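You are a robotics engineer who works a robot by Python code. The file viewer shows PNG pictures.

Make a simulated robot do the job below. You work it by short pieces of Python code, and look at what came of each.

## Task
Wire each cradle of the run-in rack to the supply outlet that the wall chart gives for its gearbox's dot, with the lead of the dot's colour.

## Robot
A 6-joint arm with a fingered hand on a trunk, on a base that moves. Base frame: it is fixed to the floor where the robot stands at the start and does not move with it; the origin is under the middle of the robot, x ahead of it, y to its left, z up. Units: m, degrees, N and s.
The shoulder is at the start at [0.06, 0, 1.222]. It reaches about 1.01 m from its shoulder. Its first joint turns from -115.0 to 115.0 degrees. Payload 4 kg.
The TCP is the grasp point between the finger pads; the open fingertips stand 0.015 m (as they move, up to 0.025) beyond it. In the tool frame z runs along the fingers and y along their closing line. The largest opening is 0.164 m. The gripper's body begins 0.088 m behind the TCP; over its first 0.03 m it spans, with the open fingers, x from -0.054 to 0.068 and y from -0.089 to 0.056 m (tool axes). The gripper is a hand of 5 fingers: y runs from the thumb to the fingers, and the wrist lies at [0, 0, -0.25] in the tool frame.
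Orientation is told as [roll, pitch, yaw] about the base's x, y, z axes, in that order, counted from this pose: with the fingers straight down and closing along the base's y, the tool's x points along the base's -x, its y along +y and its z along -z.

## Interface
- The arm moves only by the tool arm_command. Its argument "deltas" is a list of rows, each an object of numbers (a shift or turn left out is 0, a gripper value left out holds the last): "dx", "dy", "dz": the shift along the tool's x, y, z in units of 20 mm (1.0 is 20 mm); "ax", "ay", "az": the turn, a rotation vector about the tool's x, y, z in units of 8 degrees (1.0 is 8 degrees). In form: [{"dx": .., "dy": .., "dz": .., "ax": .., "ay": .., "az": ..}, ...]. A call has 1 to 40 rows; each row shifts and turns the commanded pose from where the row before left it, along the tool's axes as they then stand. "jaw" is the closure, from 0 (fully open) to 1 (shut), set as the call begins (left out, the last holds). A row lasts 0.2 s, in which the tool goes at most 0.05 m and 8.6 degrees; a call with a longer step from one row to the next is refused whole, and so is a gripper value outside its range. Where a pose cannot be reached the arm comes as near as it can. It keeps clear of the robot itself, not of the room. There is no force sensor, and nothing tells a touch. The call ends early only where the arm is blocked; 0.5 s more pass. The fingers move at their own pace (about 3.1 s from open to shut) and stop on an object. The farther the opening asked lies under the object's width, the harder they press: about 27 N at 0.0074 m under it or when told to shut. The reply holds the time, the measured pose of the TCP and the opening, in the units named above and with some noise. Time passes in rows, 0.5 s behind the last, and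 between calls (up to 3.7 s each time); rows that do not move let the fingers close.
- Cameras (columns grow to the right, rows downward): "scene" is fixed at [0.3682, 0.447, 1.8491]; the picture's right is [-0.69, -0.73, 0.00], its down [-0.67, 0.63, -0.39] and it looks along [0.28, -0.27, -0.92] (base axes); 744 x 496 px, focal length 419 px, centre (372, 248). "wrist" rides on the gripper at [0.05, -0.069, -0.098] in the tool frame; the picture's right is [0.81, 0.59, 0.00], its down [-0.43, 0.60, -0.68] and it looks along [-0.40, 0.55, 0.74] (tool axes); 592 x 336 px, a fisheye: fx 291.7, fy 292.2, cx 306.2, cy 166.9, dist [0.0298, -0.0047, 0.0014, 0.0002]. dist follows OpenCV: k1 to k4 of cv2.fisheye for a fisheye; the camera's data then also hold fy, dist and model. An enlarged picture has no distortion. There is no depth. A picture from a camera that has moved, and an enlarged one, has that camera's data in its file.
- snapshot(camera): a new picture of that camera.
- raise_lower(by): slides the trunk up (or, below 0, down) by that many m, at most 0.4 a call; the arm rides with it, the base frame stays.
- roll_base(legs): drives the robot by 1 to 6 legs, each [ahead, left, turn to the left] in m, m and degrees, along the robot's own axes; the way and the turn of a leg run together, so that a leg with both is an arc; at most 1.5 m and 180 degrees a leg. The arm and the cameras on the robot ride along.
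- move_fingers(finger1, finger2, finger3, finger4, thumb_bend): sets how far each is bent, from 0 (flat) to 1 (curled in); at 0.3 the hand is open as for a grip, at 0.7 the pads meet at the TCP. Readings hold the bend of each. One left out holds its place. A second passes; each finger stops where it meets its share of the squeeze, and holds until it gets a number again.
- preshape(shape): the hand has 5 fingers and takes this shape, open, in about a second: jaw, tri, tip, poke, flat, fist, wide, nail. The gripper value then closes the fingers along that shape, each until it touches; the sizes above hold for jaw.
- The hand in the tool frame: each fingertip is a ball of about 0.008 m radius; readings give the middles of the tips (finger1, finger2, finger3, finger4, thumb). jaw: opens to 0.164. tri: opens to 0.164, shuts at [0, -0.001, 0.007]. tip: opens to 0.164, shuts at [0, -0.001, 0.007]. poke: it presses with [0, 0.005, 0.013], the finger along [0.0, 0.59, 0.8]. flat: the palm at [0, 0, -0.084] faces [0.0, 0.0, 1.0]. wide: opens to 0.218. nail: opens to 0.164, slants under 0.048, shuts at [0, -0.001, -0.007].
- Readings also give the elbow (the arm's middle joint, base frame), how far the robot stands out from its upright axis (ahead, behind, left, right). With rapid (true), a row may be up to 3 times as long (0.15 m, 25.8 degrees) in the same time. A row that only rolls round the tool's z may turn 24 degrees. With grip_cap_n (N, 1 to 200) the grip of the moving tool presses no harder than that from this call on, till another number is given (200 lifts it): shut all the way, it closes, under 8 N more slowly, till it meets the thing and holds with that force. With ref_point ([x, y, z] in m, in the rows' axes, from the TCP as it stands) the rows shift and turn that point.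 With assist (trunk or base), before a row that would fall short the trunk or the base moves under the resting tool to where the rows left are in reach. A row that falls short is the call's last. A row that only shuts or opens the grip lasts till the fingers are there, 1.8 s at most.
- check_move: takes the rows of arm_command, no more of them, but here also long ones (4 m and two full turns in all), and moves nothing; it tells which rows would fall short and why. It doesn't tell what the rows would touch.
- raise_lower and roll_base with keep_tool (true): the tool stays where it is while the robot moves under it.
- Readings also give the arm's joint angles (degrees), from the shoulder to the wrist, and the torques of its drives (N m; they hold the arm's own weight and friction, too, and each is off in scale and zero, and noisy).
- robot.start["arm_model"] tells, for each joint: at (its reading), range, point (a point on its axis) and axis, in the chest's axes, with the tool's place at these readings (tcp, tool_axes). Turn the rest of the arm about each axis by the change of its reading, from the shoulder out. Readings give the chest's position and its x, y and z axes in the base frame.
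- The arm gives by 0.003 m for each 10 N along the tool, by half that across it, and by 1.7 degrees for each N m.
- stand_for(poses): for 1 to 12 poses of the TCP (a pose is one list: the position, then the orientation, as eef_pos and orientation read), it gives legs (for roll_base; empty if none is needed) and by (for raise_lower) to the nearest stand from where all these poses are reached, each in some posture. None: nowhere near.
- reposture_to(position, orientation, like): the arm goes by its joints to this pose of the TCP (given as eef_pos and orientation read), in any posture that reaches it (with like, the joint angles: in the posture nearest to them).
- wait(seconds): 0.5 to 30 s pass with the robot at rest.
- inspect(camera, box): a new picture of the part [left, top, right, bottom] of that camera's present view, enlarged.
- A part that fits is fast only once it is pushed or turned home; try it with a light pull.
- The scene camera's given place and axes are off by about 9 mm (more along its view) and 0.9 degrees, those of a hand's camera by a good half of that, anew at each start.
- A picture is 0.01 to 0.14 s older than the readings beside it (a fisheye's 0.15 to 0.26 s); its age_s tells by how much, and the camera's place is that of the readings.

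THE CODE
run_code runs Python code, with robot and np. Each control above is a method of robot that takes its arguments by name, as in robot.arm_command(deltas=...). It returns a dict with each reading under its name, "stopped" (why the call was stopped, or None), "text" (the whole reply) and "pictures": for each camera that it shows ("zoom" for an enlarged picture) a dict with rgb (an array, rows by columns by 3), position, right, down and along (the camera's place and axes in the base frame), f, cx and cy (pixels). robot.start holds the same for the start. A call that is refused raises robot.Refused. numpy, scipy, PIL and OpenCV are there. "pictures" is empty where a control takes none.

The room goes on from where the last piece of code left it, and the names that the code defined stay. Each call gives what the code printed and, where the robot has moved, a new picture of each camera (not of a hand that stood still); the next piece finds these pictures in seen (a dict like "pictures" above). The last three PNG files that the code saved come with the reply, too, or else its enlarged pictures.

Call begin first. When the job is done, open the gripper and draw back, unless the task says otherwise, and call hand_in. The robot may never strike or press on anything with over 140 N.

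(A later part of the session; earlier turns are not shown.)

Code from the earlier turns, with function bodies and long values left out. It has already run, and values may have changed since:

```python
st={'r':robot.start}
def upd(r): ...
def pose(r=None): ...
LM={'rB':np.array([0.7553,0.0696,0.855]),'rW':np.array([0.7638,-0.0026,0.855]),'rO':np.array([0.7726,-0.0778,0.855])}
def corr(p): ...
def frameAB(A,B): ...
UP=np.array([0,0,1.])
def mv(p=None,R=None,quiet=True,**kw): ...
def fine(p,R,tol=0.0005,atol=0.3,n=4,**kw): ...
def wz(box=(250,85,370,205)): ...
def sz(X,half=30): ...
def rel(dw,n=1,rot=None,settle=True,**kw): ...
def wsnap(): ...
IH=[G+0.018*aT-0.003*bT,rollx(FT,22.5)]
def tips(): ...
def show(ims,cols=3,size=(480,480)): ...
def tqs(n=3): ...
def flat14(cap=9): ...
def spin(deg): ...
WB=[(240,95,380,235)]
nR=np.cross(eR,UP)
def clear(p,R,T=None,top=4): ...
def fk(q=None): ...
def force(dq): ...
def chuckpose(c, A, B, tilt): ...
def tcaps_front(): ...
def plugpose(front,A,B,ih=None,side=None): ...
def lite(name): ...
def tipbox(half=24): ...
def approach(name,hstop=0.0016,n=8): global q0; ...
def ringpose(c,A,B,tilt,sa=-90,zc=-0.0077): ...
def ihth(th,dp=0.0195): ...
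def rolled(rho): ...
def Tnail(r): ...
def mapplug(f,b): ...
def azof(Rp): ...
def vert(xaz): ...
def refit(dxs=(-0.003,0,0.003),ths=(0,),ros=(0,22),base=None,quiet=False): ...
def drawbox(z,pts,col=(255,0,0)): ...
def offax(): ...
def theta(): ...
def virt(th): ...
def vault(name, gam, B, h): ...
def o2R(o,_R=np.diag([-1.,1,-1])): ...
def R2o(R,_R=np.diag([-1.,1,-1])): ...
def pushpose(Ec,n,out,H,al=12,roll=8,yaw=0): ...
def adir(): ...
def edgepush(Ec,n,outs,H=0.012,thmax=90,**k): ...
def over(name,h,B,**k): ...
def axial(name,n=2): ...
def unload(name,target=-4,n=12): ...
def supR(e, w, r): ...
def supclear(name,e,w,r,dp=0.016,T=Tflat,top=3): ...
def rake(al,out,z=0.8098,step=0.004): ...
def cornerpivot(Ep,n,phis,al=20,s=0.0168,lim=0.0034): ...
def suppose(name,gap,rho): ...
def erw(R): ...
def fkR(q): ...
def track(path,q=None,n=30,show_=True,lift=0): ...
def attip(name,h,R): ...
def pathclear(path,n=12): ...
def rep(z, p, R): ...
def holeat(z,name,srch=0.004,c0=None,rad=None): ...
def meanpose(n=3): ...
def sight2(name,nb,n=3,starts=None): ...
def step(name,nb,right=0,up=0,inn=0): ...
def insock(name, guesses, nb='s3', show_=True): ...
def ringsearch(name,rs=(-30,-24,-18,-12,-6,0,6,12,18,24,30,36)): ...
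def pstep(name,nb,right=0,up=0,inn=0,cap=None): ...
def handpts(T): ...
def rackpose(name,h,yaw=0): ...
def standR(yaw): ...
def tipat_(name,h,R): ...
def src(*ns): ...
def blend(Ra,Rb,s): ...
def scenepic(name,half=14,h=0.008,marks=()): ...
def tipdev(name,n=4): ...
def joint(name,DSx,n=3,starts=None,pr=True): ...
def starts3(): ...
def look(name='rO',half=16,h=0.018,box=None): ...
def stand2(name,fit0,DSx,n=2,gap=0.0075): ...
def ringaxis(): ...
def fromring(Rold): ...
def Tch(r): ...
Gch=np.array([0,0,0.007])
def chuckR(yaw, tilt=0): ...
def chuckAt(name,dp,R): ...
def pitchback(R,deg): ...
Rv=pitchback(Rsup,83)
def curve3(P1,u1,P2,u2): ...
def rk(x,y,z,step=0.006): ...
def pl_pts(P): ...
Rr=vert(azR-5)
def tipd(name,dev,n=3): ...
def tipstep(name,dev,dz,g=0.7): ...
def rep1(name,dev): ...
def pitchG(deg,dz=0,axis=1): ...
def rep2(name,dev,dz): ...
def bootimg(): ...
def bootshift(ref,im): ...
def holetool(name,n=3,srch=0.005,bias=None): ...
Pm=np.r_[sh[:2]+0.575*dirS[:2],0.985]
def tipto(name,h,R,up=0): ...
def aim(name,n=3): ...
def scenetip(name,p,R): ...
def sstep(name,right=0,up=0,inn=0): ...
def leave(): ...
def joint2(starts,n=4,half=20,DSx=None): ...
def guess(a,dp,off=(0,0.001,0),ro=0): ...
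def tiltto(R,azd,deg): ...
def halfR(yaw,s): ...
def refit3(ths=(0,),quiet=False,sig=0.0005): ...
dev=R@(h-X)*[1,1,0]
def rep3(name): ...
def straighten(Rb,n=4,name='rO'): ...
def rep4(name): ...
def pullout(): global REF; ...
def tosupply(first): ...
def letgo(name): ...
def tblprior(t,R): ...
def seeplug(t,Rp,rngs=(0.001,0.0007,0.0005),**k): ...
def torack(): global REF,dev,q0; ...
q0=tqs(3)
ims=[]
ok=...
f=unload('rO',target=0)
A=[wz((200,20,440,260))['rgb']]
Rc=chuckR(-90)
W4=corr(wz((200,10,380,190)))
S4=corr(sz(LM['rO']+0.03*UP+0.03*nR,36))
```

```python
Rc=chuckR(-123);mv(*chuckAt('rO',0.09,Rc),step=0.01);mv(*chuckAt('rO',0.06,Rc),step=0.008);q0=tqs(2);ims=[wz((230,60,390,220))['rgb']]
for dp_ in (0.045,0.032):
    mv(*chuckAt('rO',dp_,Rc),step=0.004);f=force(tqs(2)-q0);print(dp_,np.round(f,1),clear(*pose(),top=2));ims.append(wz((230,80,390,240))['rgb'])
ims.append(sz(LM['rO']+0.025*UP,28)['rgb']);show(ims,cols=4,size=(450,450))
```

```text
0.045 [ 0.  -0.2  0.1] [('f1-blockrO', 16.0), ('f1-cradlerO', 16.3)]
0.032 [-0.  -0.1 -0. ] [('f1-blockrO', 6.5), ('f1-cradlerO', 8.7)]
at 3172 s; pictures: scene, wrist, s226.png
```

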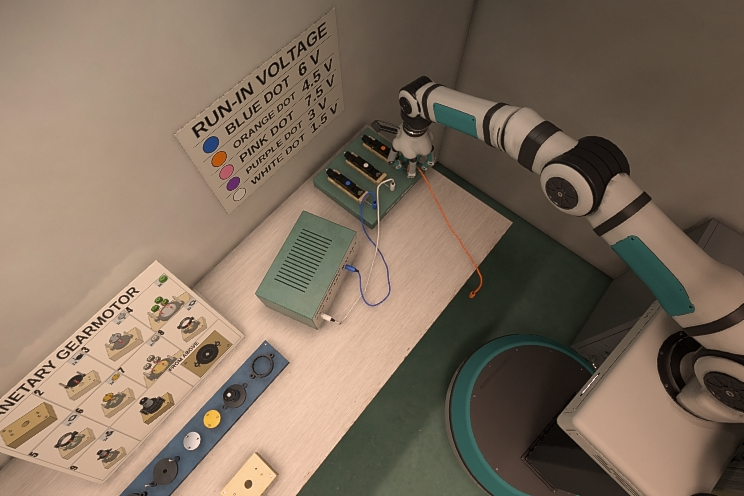

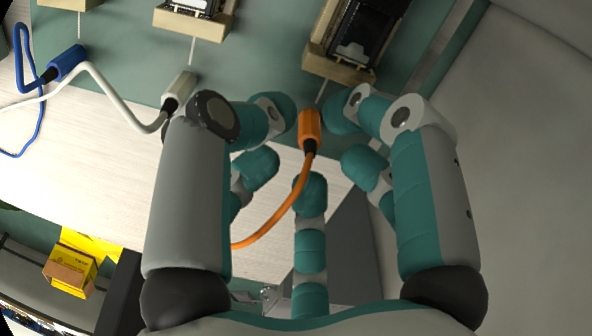

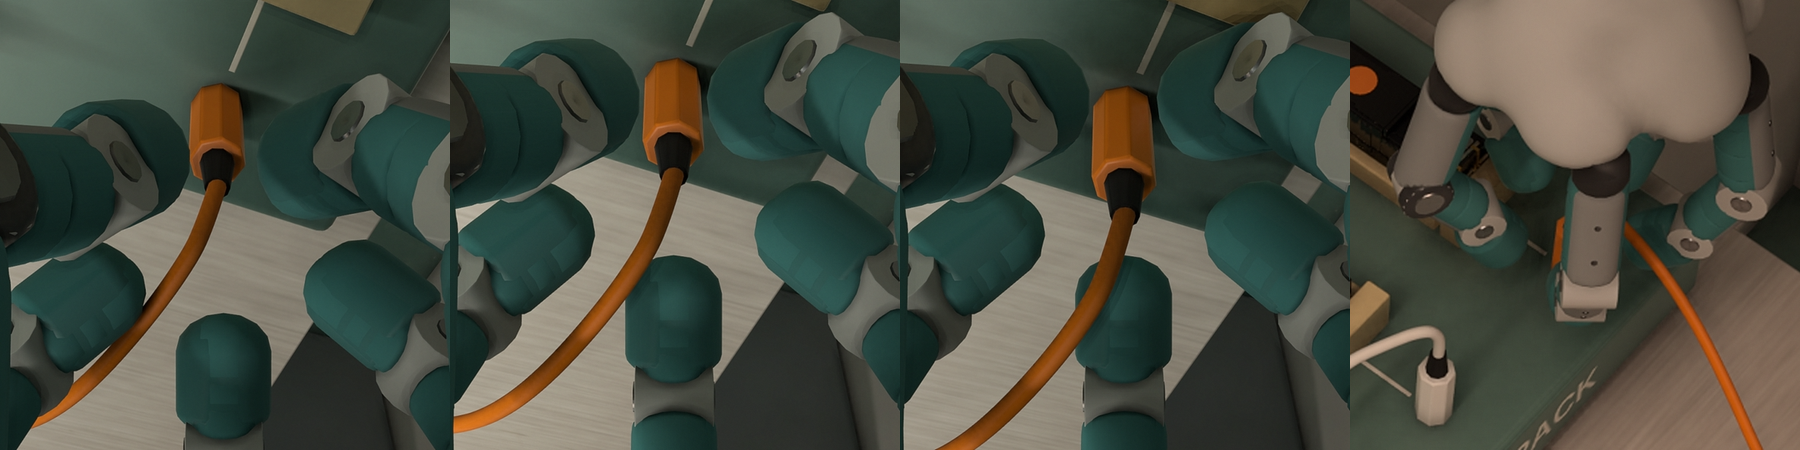

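```python
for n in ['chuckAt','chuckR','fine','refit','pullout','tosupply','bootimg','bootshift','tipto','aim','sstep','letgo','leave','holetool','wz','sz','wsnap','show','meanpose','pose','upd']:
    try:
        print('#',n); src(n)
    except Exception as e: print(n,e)
print(pose())
print(st.keys())
```

```text
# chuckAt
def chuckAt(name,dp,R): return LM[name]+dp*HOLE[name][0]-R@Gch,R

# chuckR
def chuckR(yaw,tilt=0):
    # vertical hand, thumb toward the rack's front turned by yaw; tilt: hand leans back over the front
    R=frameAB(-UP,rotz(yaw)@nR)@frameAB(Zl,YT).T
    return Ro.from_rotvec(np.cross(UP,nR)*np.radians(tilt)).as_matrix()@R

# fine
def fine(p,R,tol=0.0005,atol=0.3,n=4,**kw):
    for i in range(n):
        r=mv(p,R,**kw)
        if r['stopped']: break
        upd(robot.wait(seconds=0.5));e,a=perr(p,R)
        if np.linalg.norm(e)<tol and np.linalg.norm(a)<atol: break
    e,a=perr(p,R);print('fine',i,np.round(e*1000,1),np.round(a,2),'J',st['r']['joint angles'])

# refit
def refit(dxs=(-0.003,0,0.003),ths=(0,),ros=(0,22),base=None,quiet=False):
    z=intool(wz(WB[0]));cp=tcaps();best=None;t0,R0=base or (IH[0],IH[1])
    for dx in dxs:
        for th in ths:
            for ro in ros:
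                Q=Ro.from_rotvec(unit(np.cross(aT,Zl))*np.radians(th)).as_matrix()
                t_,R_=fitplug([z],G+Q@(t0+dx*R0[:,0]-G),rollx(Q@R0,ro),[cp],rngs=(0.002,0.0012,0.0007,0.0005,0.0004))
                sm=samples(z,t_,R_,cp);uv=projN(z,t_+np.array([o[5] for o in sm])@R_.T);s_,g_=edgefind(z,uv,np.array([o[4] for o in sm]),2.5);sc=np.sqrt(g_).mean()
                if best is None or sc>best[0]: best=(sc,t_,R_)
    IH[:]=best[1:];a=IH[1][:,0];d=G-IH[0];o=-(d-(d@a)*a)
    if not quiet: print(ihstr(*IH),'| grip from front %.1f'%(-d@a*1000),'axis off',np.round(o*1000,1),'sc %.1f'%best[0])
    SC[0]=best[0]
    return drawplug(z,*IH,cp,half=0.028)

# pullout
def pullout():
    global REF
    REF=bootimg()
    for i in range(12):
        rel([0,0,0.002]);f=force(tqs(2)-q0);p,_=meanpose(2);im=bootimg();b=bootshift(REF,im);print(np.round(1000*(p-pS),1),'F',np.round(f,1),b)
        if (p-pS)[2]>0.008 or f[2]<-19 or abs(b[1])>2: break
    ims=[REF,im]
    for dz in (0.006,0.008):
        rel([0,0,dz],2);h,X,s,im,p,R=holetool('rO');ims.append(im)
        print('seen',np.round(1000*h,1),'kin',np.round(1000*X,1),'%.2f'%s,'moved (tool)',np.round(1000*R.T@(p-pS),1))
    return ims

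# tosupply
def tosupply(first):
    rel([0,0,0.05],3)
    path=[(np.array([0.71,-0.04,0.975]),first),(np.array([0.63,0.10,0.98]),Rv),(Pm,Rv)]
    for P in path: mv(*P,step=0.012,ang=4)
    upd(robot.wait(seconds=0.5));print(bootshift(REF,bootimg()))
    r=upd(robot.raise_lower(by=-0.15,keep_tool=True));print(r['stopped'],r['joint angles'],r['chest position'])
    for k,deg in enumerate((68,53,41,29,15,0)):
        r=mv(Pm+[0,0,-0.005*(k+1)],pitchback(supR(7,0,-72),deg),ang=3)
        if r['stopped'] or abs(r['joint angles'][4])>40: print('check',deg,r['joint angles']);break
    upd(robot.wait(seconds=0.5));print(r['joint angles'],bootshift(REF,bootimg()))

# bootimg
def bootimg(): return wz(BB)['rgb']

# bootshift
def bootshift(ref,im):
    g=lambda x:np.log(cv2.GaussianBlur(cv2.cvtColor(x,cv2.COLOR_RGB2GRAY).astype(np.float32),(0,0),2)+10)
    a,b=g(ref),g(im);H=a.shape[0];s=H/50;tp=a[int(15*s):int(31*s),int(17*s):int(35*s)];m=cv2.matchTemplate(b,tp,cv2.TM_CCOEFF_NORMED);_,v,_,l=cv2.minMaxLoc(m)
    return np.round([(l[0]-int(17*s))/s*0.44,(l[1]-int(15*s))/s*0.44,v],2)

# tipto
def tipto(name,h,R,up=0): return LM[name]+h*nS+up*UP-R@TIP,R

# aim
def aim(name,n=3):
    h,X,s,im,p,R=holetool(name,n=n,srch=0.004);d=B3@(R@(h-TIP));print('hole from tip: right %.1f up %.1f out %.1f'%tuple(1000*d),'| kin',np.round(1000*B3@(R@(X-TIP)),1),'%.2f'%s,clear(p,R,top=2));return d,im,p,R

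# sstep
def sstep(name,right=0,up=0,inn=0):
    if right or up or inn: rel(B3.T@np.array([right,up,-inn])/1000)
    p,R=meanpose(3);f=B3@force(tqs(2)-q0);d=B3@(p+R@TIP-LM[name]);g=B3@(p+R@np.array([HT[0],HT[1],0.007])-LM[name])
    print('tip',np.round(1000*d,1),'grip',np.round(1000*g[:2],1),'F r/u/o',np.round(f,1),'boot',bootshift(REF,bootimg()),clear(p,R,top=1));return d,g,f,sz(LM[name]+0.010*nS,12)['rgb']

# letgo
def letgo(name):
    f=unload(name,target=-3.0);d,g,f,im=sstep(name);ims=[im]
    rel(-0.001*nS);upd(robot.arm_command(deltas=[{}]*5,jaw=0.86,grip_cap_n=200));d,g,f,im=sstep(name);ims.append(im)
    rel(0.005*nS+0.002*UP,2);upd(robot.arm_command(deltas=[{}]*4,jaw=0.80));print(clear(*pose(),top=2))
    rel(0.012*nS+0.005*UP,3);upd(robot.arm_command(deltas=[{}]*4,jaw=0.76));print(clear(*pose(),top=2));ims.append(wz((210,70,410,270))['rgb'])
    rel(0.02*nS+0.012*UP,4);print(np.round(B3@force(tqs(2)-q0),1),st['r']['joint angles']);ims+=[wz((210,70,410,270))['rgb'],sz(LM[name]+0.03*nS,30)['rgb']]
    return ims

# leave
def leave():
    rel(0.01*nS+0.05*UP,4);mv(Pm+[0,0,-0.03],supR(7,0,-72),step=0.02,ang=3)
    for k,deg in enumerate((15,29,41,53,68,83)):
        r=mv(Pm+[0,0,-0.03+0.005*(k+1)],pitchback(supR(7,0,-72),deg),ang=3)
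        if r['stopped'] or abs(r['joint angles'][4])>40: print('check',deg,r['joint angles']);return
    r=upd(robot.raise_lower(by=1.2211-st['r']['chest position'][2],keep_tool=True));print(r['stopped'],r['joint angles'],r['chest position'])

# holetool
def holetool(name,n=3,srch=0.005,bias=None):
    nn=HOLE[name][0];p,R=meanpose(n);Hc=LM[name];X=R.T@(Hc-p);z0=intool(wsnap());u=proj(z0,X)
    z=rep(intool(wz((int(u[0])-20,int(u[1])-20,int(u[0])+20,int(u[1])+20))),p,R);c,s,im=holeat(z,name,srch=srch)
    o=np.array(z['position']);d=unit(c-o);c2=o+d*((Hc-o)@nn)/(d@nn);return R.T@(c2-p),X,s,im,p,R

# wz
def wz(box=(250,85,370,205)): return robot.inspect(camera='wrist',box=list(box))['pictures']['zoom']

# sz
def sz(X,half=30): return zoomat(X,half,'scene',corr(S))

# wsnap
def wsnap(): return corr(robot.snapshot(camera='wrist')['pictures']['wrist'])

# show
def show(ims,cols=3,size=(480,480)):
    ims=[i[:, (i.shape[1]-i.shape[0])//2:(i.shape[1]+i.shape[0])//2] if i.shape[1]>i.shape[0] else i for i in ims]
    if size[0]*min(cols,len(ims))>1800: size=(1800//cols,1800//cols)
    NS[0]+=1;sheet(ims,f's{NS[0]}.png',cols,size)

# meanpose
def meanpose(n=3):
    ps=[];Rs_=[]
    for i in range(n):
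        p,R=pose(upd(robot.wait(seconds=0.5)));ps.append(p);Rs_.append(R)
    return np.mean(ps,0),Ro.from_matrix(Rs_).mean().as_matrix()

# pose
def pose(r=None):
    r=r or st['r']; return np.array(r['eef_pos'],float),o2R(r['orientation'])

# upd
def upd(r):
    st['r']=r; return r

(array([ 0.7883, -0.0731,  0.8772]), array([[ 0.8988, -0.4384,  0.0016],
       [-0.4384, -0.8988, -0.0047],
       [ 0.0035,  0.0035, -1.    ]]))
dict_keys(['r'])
at 3172 s; pictures: none, as the robot has not moved
```

```python
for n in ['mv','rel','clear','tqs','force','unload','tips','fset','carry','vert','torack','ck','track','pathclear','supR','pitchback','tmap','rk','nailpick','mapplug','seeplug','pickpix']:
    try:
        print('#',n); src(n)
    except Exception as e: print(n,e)
print(st['r']['text'])
print('Pm',Pm,'Rv',Rv,'Rr',Rr,'Gch',Gch,'Tch',Tch)
a=robot.snapshot(camera='scene')['pictures']['scene']['rgb'];b=wsnap()['rgb']
from PIL import Image
Image.fromarray(a).resize((1488,992)).save('sc.png');Image.fromarray(b).resize((1184,672)).save('wr.png')
show([wz((245,85,375,215))['rgb'],sz(LM['rO'],40)['rgb']],2,(700,700))
```

```text
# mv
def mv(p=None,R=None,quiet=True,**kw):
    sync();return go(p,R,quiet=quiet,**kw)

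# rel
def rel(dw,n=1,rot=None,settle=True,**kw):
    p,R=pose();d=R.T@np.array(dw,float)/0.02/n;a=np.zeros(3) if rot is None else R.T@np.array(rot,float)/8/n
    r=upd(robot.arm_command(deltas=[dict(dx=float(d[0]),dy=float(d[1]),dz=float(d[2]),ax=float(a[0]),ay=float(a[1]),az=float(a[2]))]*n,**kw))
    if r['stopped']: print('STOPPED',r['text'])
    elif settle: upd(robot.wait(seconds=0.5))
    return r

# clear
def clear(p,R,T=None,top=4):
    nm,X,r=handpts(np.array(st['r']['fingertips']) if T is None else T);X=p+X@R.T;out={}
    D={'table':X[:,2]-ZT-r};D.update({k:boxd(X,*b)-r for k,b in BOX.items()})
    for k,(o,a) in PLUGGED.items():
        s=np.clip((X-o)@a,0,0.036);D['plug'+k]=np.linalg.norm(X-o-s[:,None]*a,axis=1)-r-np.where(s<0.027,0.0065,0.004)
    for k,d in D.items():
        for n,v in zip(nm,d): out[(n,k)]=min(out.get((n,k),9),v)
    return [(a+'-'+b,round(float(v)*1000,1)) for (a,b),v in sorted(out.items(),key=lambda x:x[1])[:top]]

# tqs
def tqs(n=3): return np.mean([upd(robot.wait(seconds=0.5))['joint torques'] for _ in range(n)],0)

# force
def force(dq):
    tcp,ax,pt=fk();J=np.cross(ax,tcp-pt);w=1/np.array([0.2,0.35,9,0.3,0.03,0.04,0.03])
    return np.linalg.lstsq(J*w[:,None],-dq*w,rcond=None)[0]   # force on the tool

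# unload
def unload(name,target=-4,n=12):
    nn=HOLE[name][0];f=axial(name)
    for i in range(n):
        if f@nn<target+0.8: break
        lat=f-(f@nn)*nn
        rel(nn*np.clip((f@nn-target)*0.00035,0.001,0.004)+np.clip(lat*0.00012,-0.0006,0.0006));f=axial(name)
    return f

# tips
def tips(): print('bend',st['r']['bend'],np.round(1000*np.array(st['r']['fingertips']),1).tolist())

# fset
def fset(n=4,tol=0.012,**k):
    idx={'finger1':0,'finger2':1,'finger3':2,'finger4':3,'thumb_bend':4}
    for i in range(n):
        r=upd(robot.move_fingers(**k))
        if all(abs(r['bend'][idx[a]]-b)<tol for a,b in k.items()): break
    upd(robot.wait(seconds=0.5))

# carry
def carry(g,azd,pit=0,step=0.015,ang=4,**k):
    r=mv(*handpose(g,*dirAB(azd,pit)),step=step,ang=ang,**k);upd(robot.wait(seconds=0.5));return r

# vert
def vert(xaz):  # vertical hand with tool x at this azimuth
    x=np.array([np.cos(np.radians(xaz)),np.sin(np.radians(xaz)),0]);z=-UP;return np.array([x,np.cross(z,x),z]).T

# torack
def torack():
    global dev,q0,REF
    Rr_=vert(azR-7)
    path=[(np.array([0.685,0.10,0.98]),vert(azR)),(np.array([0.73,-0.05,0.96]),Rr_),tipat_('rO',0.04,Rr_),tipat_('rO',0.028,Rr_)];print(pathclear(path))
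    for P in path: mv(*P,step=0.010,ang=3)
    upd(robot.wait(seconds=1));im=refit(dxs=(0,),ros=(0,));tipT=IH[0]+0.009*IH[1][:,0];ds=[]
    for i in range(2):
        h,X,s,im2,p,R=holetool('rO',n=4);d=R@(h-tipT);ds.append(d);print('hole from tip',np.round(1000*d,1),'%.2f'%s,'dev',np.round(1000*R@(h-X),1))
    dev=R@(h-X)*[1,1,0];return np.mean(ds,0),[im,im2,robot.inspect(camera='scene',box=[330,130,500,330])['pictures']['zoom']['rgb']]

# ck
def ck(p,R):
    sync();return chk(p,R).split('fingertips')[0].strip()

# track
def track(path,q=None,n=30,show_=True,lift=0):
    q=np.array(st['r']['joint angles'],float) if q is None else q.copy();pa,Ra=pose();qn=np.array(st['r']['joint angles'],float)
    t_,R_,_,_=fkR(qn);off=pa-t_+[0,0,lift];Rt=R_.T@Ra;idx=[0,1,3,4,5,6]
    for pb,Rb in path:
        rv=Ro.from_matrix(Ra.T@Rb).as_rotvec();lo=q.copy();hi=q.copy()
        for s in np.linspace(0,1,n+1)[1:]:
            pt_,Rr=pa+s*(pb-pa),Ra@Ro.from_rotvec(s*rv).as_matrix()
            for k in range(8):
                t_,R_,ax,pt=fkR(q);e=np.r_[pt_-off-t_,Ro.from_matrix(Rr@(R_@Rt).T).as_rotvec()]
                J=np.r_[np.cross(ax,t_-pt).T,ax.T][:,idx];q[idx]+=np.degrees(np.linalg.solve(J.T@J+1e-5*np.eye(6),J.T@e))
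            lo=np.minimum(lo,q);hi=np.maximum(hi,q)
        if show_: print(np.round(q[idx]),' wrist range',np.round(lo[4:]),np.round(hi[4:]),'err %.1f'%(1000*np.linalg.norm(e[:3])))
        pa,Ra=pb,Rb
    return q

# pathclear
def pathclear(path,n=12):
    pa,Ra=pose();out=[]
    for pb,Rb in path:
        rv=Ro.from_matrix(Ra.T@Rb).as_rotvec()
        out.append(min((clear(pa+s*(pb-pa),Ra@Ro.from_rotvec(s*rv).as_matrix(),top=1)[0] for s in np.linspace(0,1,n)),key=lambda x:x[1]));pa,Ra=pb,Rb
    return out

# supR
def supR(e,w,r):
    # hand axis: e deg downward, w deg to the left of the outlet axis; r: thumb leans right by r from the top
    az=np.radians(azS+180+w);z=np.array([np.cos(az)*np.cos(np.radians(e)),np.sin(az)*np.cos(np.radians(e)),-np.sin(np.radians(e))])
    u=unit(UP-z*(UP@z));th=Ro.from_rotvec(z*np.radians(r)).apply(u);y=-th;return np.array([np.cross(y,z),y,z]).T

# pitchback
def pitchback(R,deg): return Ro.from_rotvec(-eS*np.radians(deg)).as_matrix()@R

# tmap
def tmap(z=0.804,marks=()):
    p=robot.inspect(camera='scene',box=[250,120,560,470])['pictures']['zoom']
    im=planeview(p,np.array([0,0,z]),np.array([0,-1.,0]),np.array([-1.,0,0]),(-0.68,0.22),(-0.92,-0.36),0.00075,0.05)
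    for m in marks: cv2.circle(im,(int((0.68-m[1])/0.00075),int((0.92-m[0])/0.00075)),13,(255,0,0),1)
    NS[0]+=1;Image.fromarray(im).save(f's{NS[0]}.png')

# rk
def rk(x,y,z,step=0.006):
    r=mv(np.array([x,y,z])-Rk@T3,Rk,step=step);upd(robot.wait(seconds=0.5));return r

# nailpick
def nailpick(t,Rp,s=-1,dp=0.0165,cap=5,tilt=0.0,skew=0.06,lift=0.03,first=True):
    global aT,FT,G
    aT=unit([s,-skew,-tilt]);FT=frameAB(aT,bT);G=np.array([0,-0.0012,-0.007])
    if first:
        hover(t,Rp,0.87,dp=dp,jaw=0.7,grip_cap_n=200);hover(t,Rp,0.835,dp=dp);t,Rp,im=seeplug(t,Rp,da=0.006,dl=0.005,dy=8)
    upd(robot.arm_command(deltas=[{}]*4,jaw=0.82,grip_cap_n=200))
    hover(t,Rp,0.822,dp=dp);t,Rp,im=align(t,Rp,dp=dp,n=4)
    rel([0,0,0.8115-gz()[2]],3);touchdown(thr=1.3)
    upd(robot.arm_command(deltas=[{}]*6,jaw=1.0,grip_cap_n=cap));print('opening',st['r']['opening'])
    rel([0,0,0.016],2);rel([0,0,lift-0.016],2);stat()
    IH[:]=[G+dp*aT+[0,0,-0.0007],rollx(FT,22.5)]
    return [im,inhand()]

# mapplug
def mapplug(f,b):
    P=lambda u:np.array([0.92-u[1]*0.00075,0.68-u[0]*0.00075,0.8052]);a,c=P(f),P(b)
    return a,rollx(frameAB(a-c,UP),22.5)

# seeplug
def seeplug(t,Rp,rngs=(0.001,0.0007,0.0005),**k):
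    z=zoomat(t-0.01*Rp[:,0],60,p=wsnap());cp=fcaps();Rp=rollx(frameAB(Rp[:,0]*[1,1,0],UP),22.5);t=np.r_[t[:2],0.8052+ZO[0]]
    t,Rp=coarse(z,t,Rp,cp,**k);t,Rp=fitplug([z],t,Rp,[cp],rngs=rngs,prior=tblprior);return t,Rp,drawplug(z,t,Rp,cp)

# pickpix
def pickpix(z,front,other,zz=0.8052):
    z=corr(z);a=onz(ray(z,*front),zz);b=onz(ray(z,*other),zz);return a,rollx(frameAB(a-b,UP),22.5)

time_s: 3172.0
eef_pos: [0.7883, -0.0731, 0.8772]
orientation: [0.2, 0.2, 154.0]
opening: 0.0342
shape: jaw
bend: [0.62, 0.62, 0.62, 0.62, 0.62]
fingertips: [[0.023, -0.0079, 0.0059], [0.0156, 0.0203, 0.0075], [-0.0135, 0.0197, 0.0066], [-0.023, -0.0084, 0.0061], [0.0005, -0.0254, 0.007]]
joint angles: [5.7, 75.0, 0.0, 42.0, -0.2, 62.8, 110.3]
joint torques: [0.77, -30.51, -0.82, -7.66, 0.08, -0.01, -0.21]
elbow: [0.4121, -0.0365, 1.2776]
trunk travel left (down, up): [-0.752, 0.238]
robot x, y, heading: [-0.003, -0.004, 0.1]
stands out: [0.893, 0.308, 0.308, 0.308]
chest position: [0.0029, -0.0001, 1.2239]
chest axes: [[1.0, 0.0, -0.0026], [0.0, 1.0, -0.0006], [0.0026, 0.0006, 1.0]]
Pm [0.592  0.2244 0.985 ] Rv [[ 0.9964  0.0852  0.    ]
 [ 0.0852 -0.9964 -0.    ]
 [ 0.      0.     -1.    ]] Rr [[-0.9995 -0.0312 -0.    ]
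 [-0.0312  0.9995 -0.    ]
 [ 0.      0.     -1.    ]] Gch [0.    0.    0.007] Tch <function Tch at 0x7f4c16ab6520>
at 3172 s; pictures: sc.png, wr.png, s227.png
```

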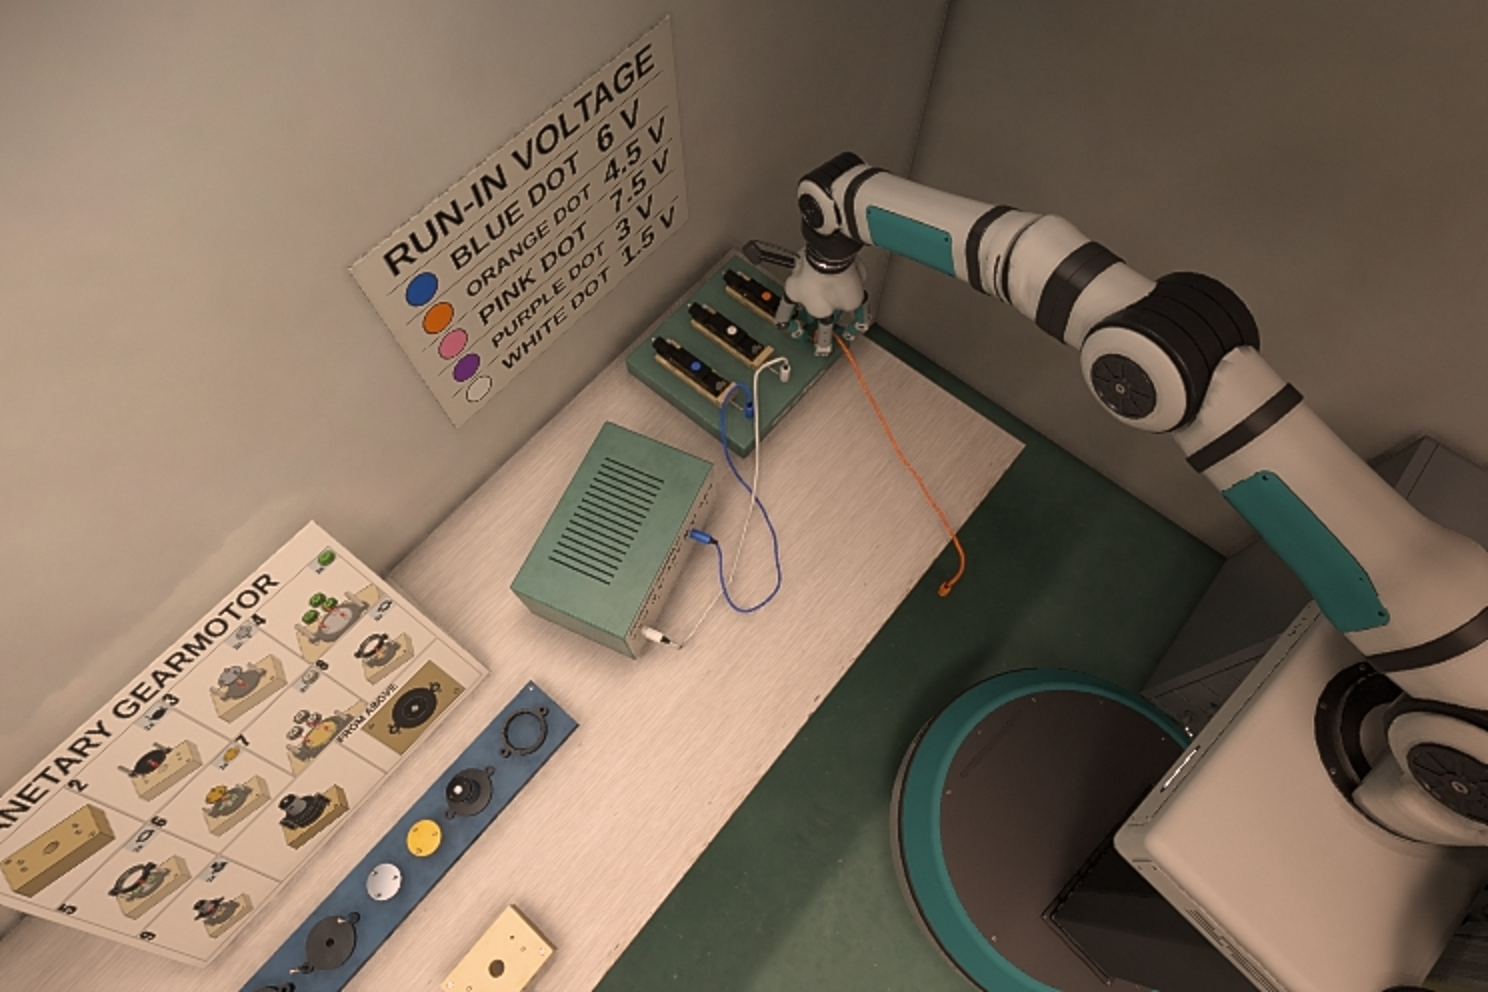

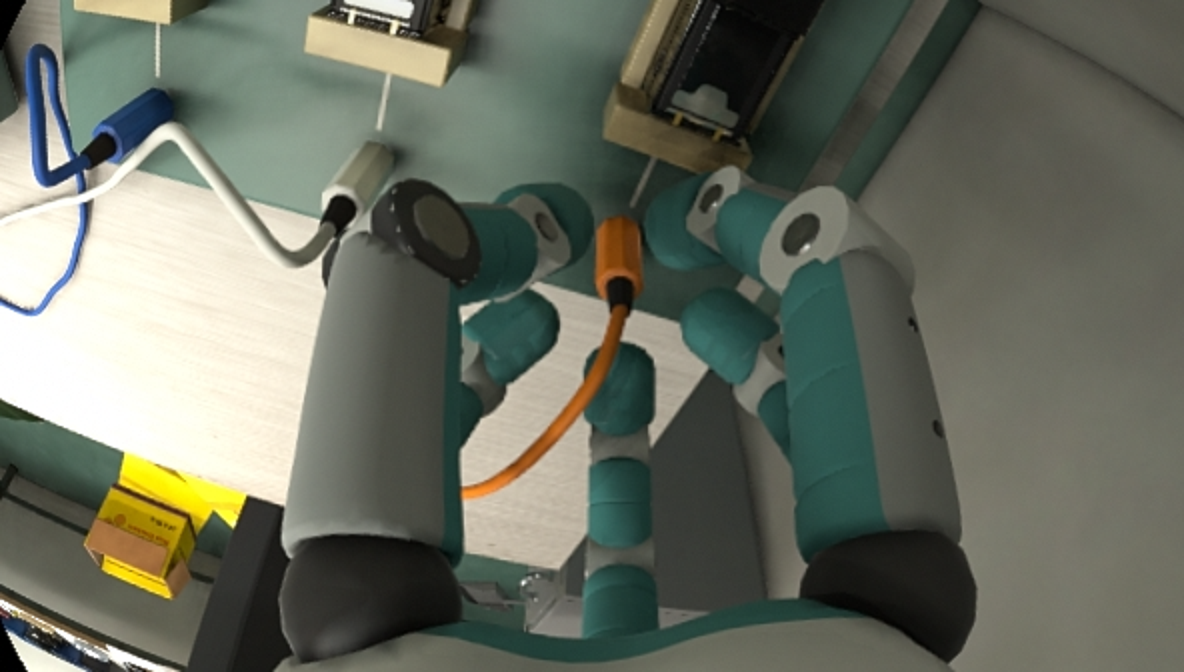

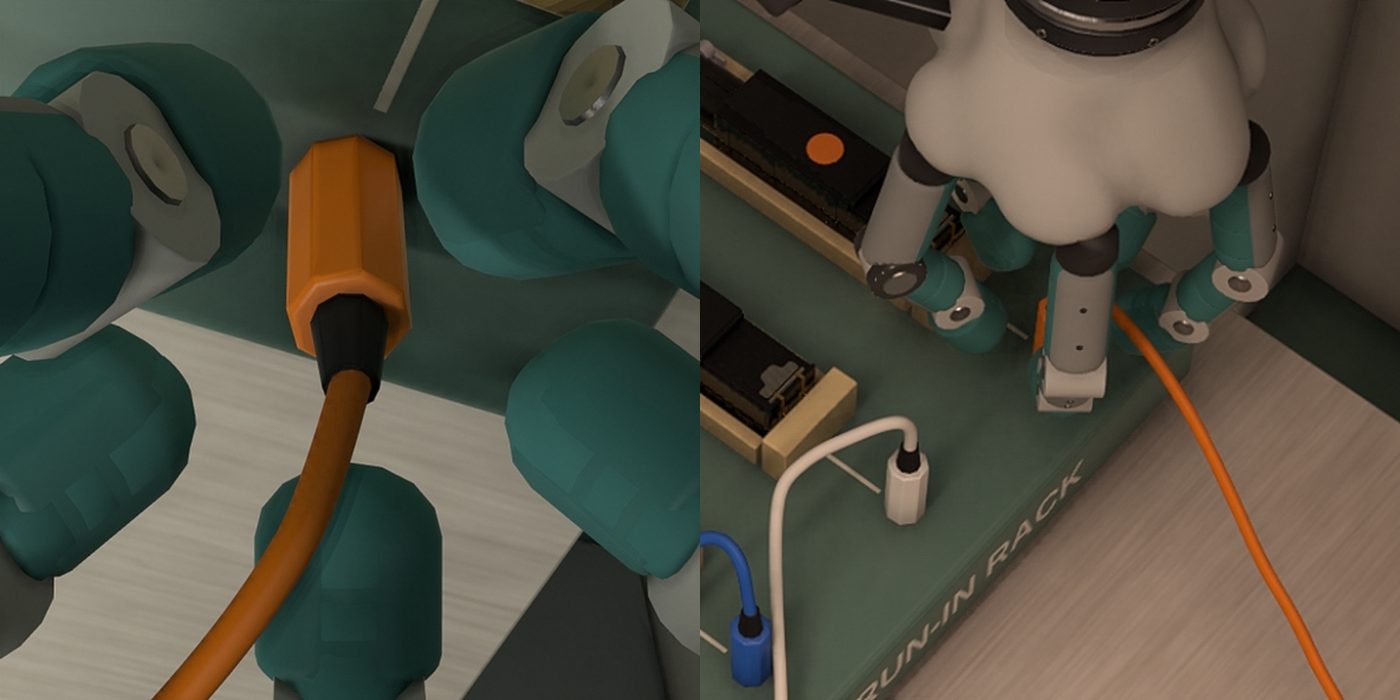

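```python
upd(robot.arm_command(deltas=[{}]*5,jaw=0.87,grip_cap_n=200));tips()
for y in (-123,-133):
    print(y,clear(*chuckAt('rO',0.0195,chuckR(y))))
q0=tqs(3)
fine(*chuckAt('rO',0.026,Rc),step=0.003)
print(np.round(force(tqs(2)-q0),1))
fine(*chuckAt('rO',0.0195,Rc),step=0.003)
print(np.round(force(tqs(2)-q0),1))
G=Gch.copy(); WB[0]=(245,85,375,215); aT=np.array([1.,0,0])
p,R=meanpose(4)
IH[:]=[R.T@(LM['rO']-p),frameAB(R.T@-UP,np.array([1.,0,0]))]
print(IH)
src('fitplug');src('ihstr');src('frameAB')
im=refit(dxs=(0,),ros=(0,11,22,33))
show([im,sz(LM['rO'],30)['rgb']],2,(700,700))
```

```text
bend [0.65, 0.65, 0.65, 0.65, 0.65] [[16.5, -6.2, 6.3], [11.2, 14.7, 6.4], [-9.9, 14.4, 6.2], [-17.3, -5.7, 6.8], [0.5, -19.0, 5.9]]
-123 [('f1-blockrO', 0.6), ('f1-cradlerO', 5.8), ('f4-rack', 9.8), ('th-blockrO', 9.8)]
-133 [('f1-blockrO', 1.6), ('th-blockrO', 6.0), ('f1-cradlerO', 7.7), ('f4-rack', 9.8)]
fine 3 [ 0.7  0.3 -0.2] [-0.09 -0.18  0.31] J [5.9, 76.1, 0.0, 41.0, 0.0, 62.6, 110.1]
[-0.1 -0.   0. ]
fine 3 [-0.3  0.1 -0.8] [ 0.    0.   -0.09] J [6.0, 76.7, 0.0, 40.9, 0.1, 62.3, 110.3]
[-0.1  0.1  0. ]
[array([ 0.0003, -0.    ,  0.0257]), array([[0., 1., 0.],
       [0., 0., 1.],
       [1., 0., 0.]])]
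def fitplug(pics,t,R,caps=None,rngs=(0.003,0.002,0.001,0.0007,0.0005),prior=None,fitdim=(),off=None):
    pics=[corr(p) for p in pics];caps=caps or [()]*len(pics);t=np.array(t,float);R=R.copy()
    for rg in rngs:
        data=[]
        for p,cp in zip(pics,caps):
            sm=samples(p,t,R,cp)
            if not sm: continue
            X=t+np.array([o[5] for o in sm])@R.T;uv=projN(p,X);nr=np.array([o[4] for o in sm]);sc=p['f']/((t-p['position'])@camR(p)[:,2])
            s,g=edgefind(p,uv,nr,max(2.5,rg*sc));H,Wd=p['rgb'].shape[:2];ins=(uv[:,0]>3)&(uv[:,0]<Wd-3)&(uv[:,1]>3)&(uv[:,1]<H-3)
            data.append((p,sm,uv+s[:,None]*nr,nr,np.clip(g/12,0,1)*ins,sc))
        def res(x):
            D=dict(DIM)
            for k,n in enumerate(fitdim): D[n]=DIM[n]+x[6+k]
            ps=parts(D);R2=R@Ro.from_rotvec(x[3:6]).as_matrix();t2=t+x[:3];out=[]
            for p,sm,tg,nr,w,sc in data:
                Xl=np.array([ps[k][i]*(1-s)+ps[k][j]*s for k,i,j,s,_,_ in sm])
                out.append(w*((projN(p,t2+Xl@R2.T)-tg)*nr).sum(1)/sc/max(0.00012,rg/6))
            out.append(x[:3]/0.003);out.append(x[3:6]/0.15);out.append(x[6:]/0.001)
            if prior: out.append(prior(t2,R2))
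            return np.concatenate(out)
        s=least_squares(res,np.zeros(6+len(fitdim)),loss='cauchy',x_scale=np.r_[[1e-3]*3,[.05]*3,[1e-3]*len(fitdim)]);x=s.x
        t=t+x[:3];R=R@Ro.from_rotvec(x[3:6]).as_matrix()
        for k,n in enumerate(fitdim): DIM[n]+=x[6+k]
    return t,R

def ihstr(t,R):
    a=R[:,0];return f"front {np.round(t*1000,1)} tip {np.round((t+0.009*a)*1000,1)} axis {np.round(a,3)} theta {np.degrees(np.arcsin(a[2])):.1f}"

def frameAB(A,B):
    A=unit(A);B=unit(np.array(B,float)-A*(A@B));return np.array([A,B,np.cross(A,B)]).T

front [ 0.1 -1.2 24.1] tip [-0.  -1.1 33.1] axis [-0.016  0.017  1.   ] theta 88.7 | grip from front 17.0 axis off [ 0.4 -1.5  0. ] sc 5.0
at 3188 s; pictures: scene, wrist, s228.png
```

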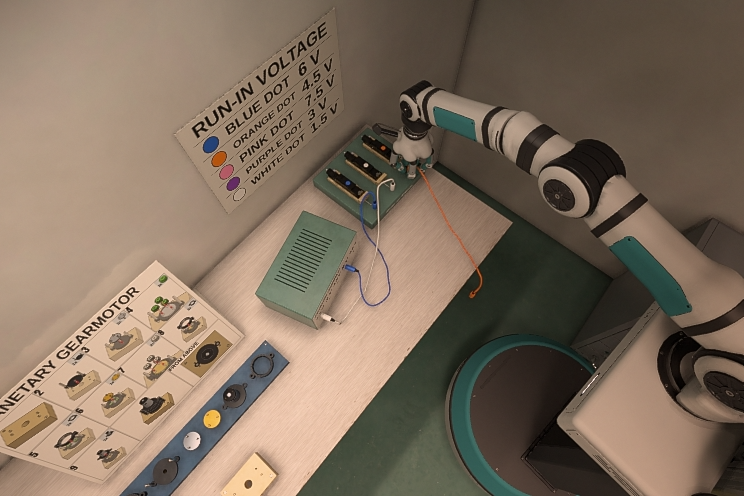

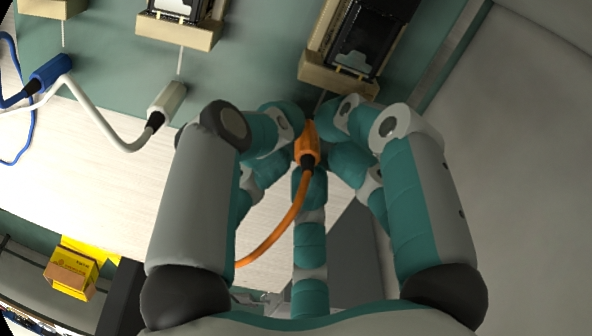

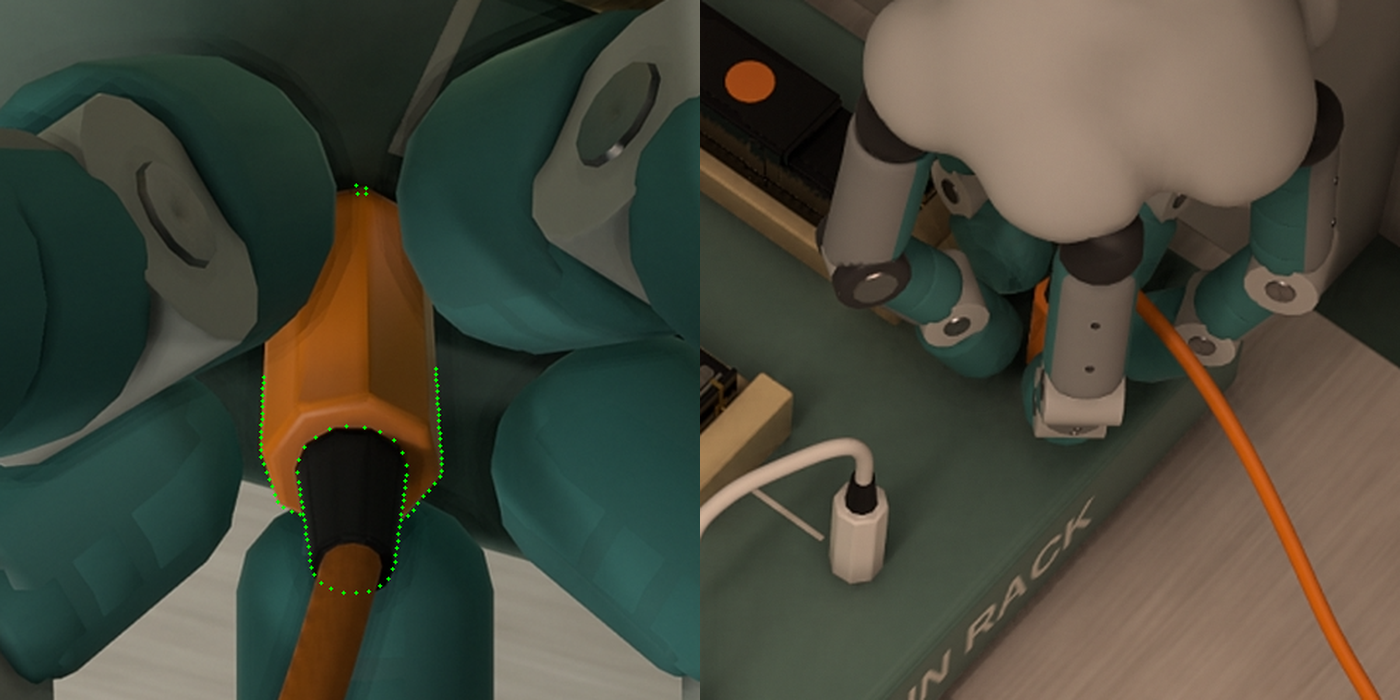

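```python
upd(robot.arm_command(deltas=[{}]*10,jaw=1.0,grip_cap_n=6));tips();print(np.round(force(tqs(2)-q0),1))
upd(robot.arm_command(deltas=[{}]*8,jaw=1.0,grip_cap_n=27));tips();print(np.round(force(tqs(2)-q0),1))
pS,RS=meanpose(6);print('hole in tool',np.round(1000*RS.T@(LM['rO']-pS),1))
BB=(285,135,335,185)
im=refit(dxs=(0,),ros=(0,))
show([im,bootimg(),sz(LM['rO'],30)['rgb']],3,(600,600))
```

```text
bend [0.68, 0.68, 0.68, 0.68, 0.68] [[12.0, -4.1, 7.0], [6.9, 9.2, 6.8], [-6.4, 9.6, 5.9], [-12.2, -2.4, 6.7], [-0.4, -12.9, 7.0]]
[ 1.3  2.1 -0.1]
bend [0.69, 0.69, 0.69, 0.68, 0.68] [[10.0, -1.7, 6.2], [6.2, 8.6, 7.1], [-6.4, 8.5, 5.9], [-10.8, -2.0, 6.0], [0.5, -11.7, 5.5]]
[ 1.6  2.8 -1.9]
hole in tool [ 0.7 -0.5 24.5]
front [ 0.5 -1.4 22.7] tip [ 0.5 -1.7 31.7] axis [ 0.001 -0.038  0.999] theta 87.8 | grip from front 15.7 axis off [ 0.5 -0.8 -0. ] sc 4.8
at 3198 s; pictures: scene, wrist, s229.png
```

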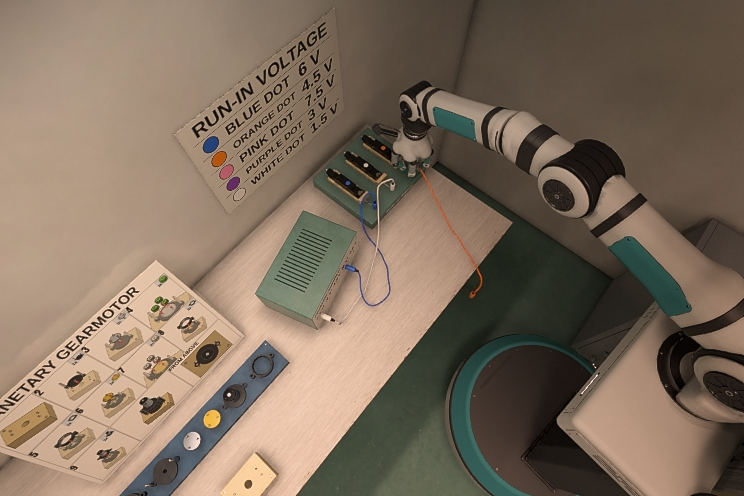

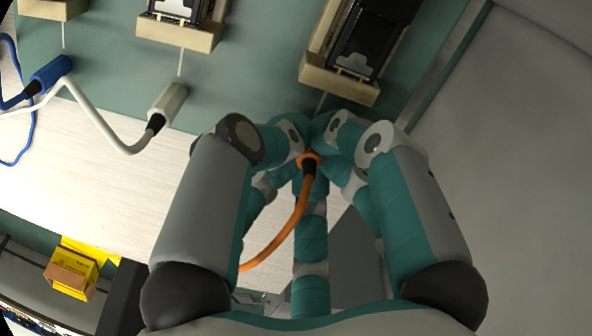

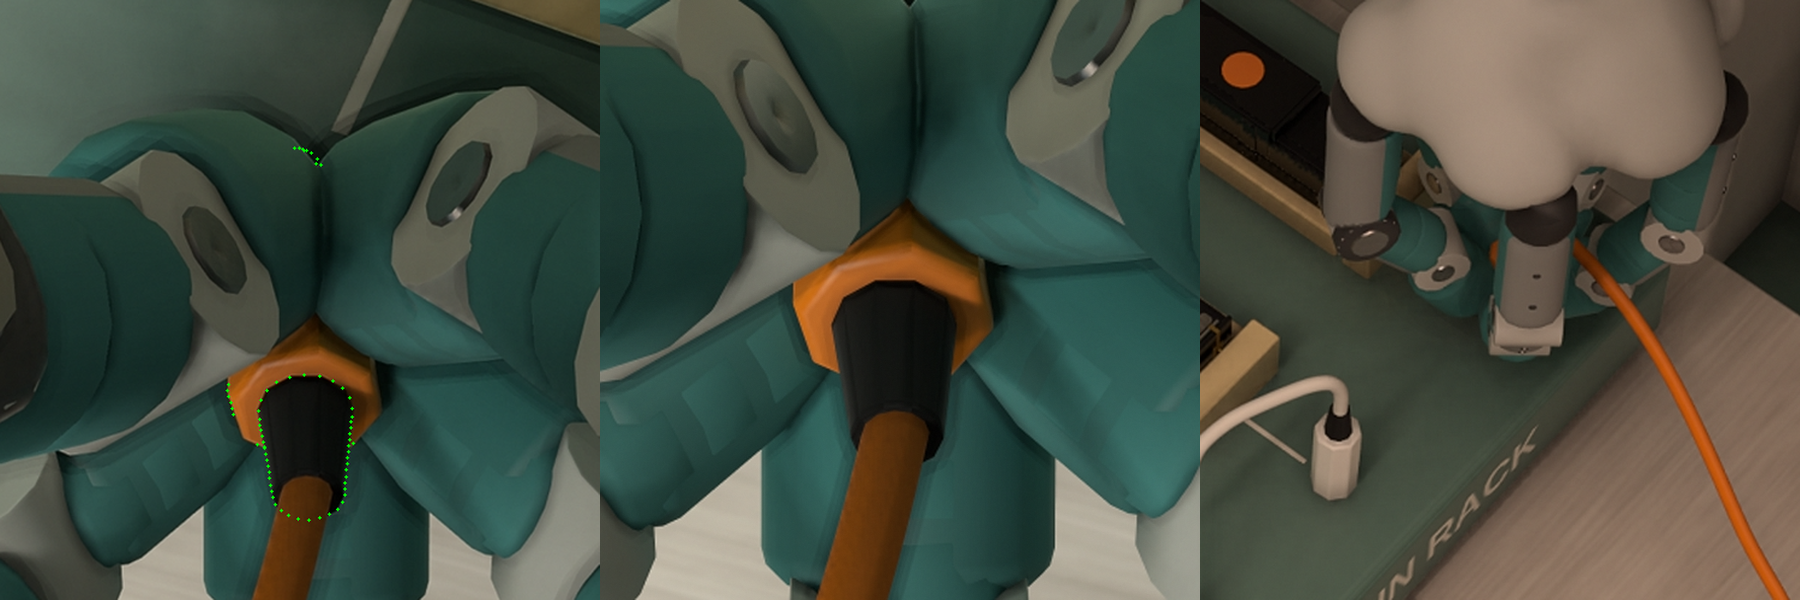

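```python
ims=pullout();show(ims,4)
```

```text
[ 0.3 -0.   0.4] F [-0.6  1.5 -7.9] [ 0.04 -0.04  1.  ]
[ 0.7 -0.2  3.2] F [ 0.8  1.4 -8.3] [0.11 0.07 1.  ]
[-0.3  0.8  8.8] F [0.7 0.9 1.4] [0.3  0.3  0.99]
seen [ 0.  -0.5 38.1] kin [-0.3 -0.7 38.1] 0.42 moved (tool) [  0.9   0.1 -13.6]
seen [-0.5 -1.1 44.6] kin [-0.1 -0.1 44.6] 0.70 moved (tool) [  0.7  -0.4 -20.1]
at 3213 s; pictures: scene, wrist, s230.png
```

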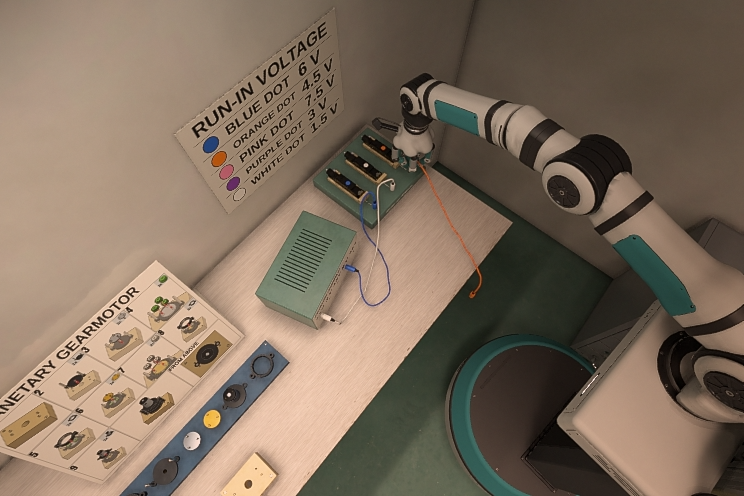

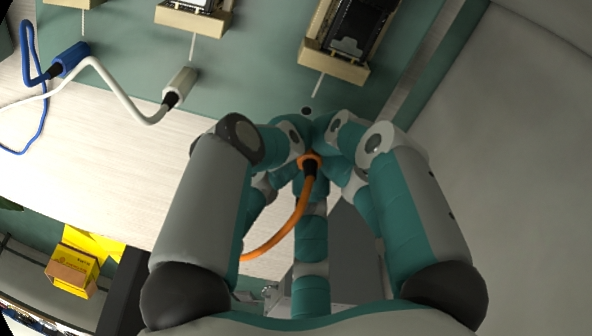

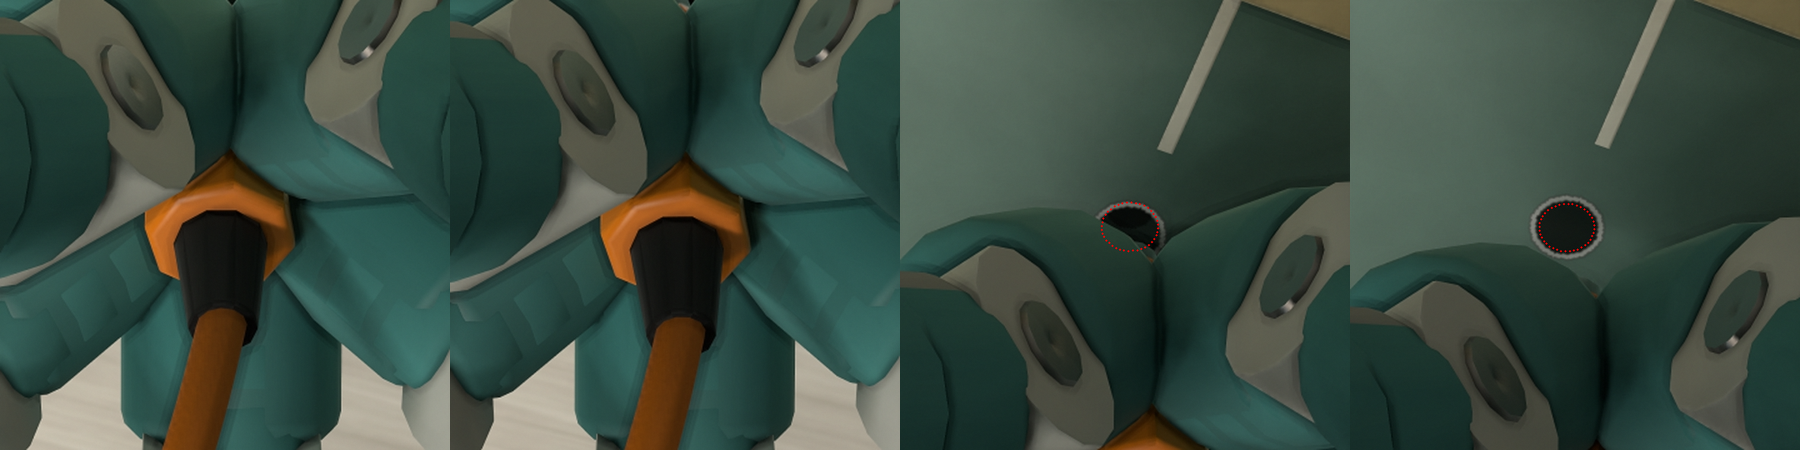

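```python
TIP=np.array([0.0003,-0.0009,0.0245+0.009]);HT=TIP[:2].copy()
REF=bootimg()
z=wz((295,108,325,138))['rgb']
rel([0,0,0.05],3)
path=[(np.array([0.72,-0.08,1.03]),Rc),(np.array([0.67,-0.08,1.10]),Rc)]
track(path)
for P in path: mv(*P,step=0.012,ang=4)
upd(robot.wait(seconds=0.5))
a=robot.snapshot(camera='scene')['pictures']['scene']['rgb']
r=upd(robot.raise_lower(by=0.10));print(r['stopped'],r['eef_pos'],r['joint angles'])
upd(robot.wait(seconds=1));print(bootshift(REF,bootimg()))
b=robot.snapshot(camera='scene')['pictures']['scene']['rgb']
show([z,a[50:400,250:600],b[50:400,250:600]],3,(600,600))
```

```text
[  7.  47.  70.   0.  62. 109.]  wrist range [  0.  62. 109.] [  0.  66. 110.] err 0.0
[  8.  34.  81.   0.  64. 109.]  wrist range [  0.  62. 109.] [  0.  64. 109.] err 0.0
None [0.6686, -0.079, 1.1997] [7.5, 33.9, 0.0, 81.8, 0.0, 63.9, 108.8]
[0.04 0.   0.97]
at 3222 s; pictures: scene, wrist, s231.png
```

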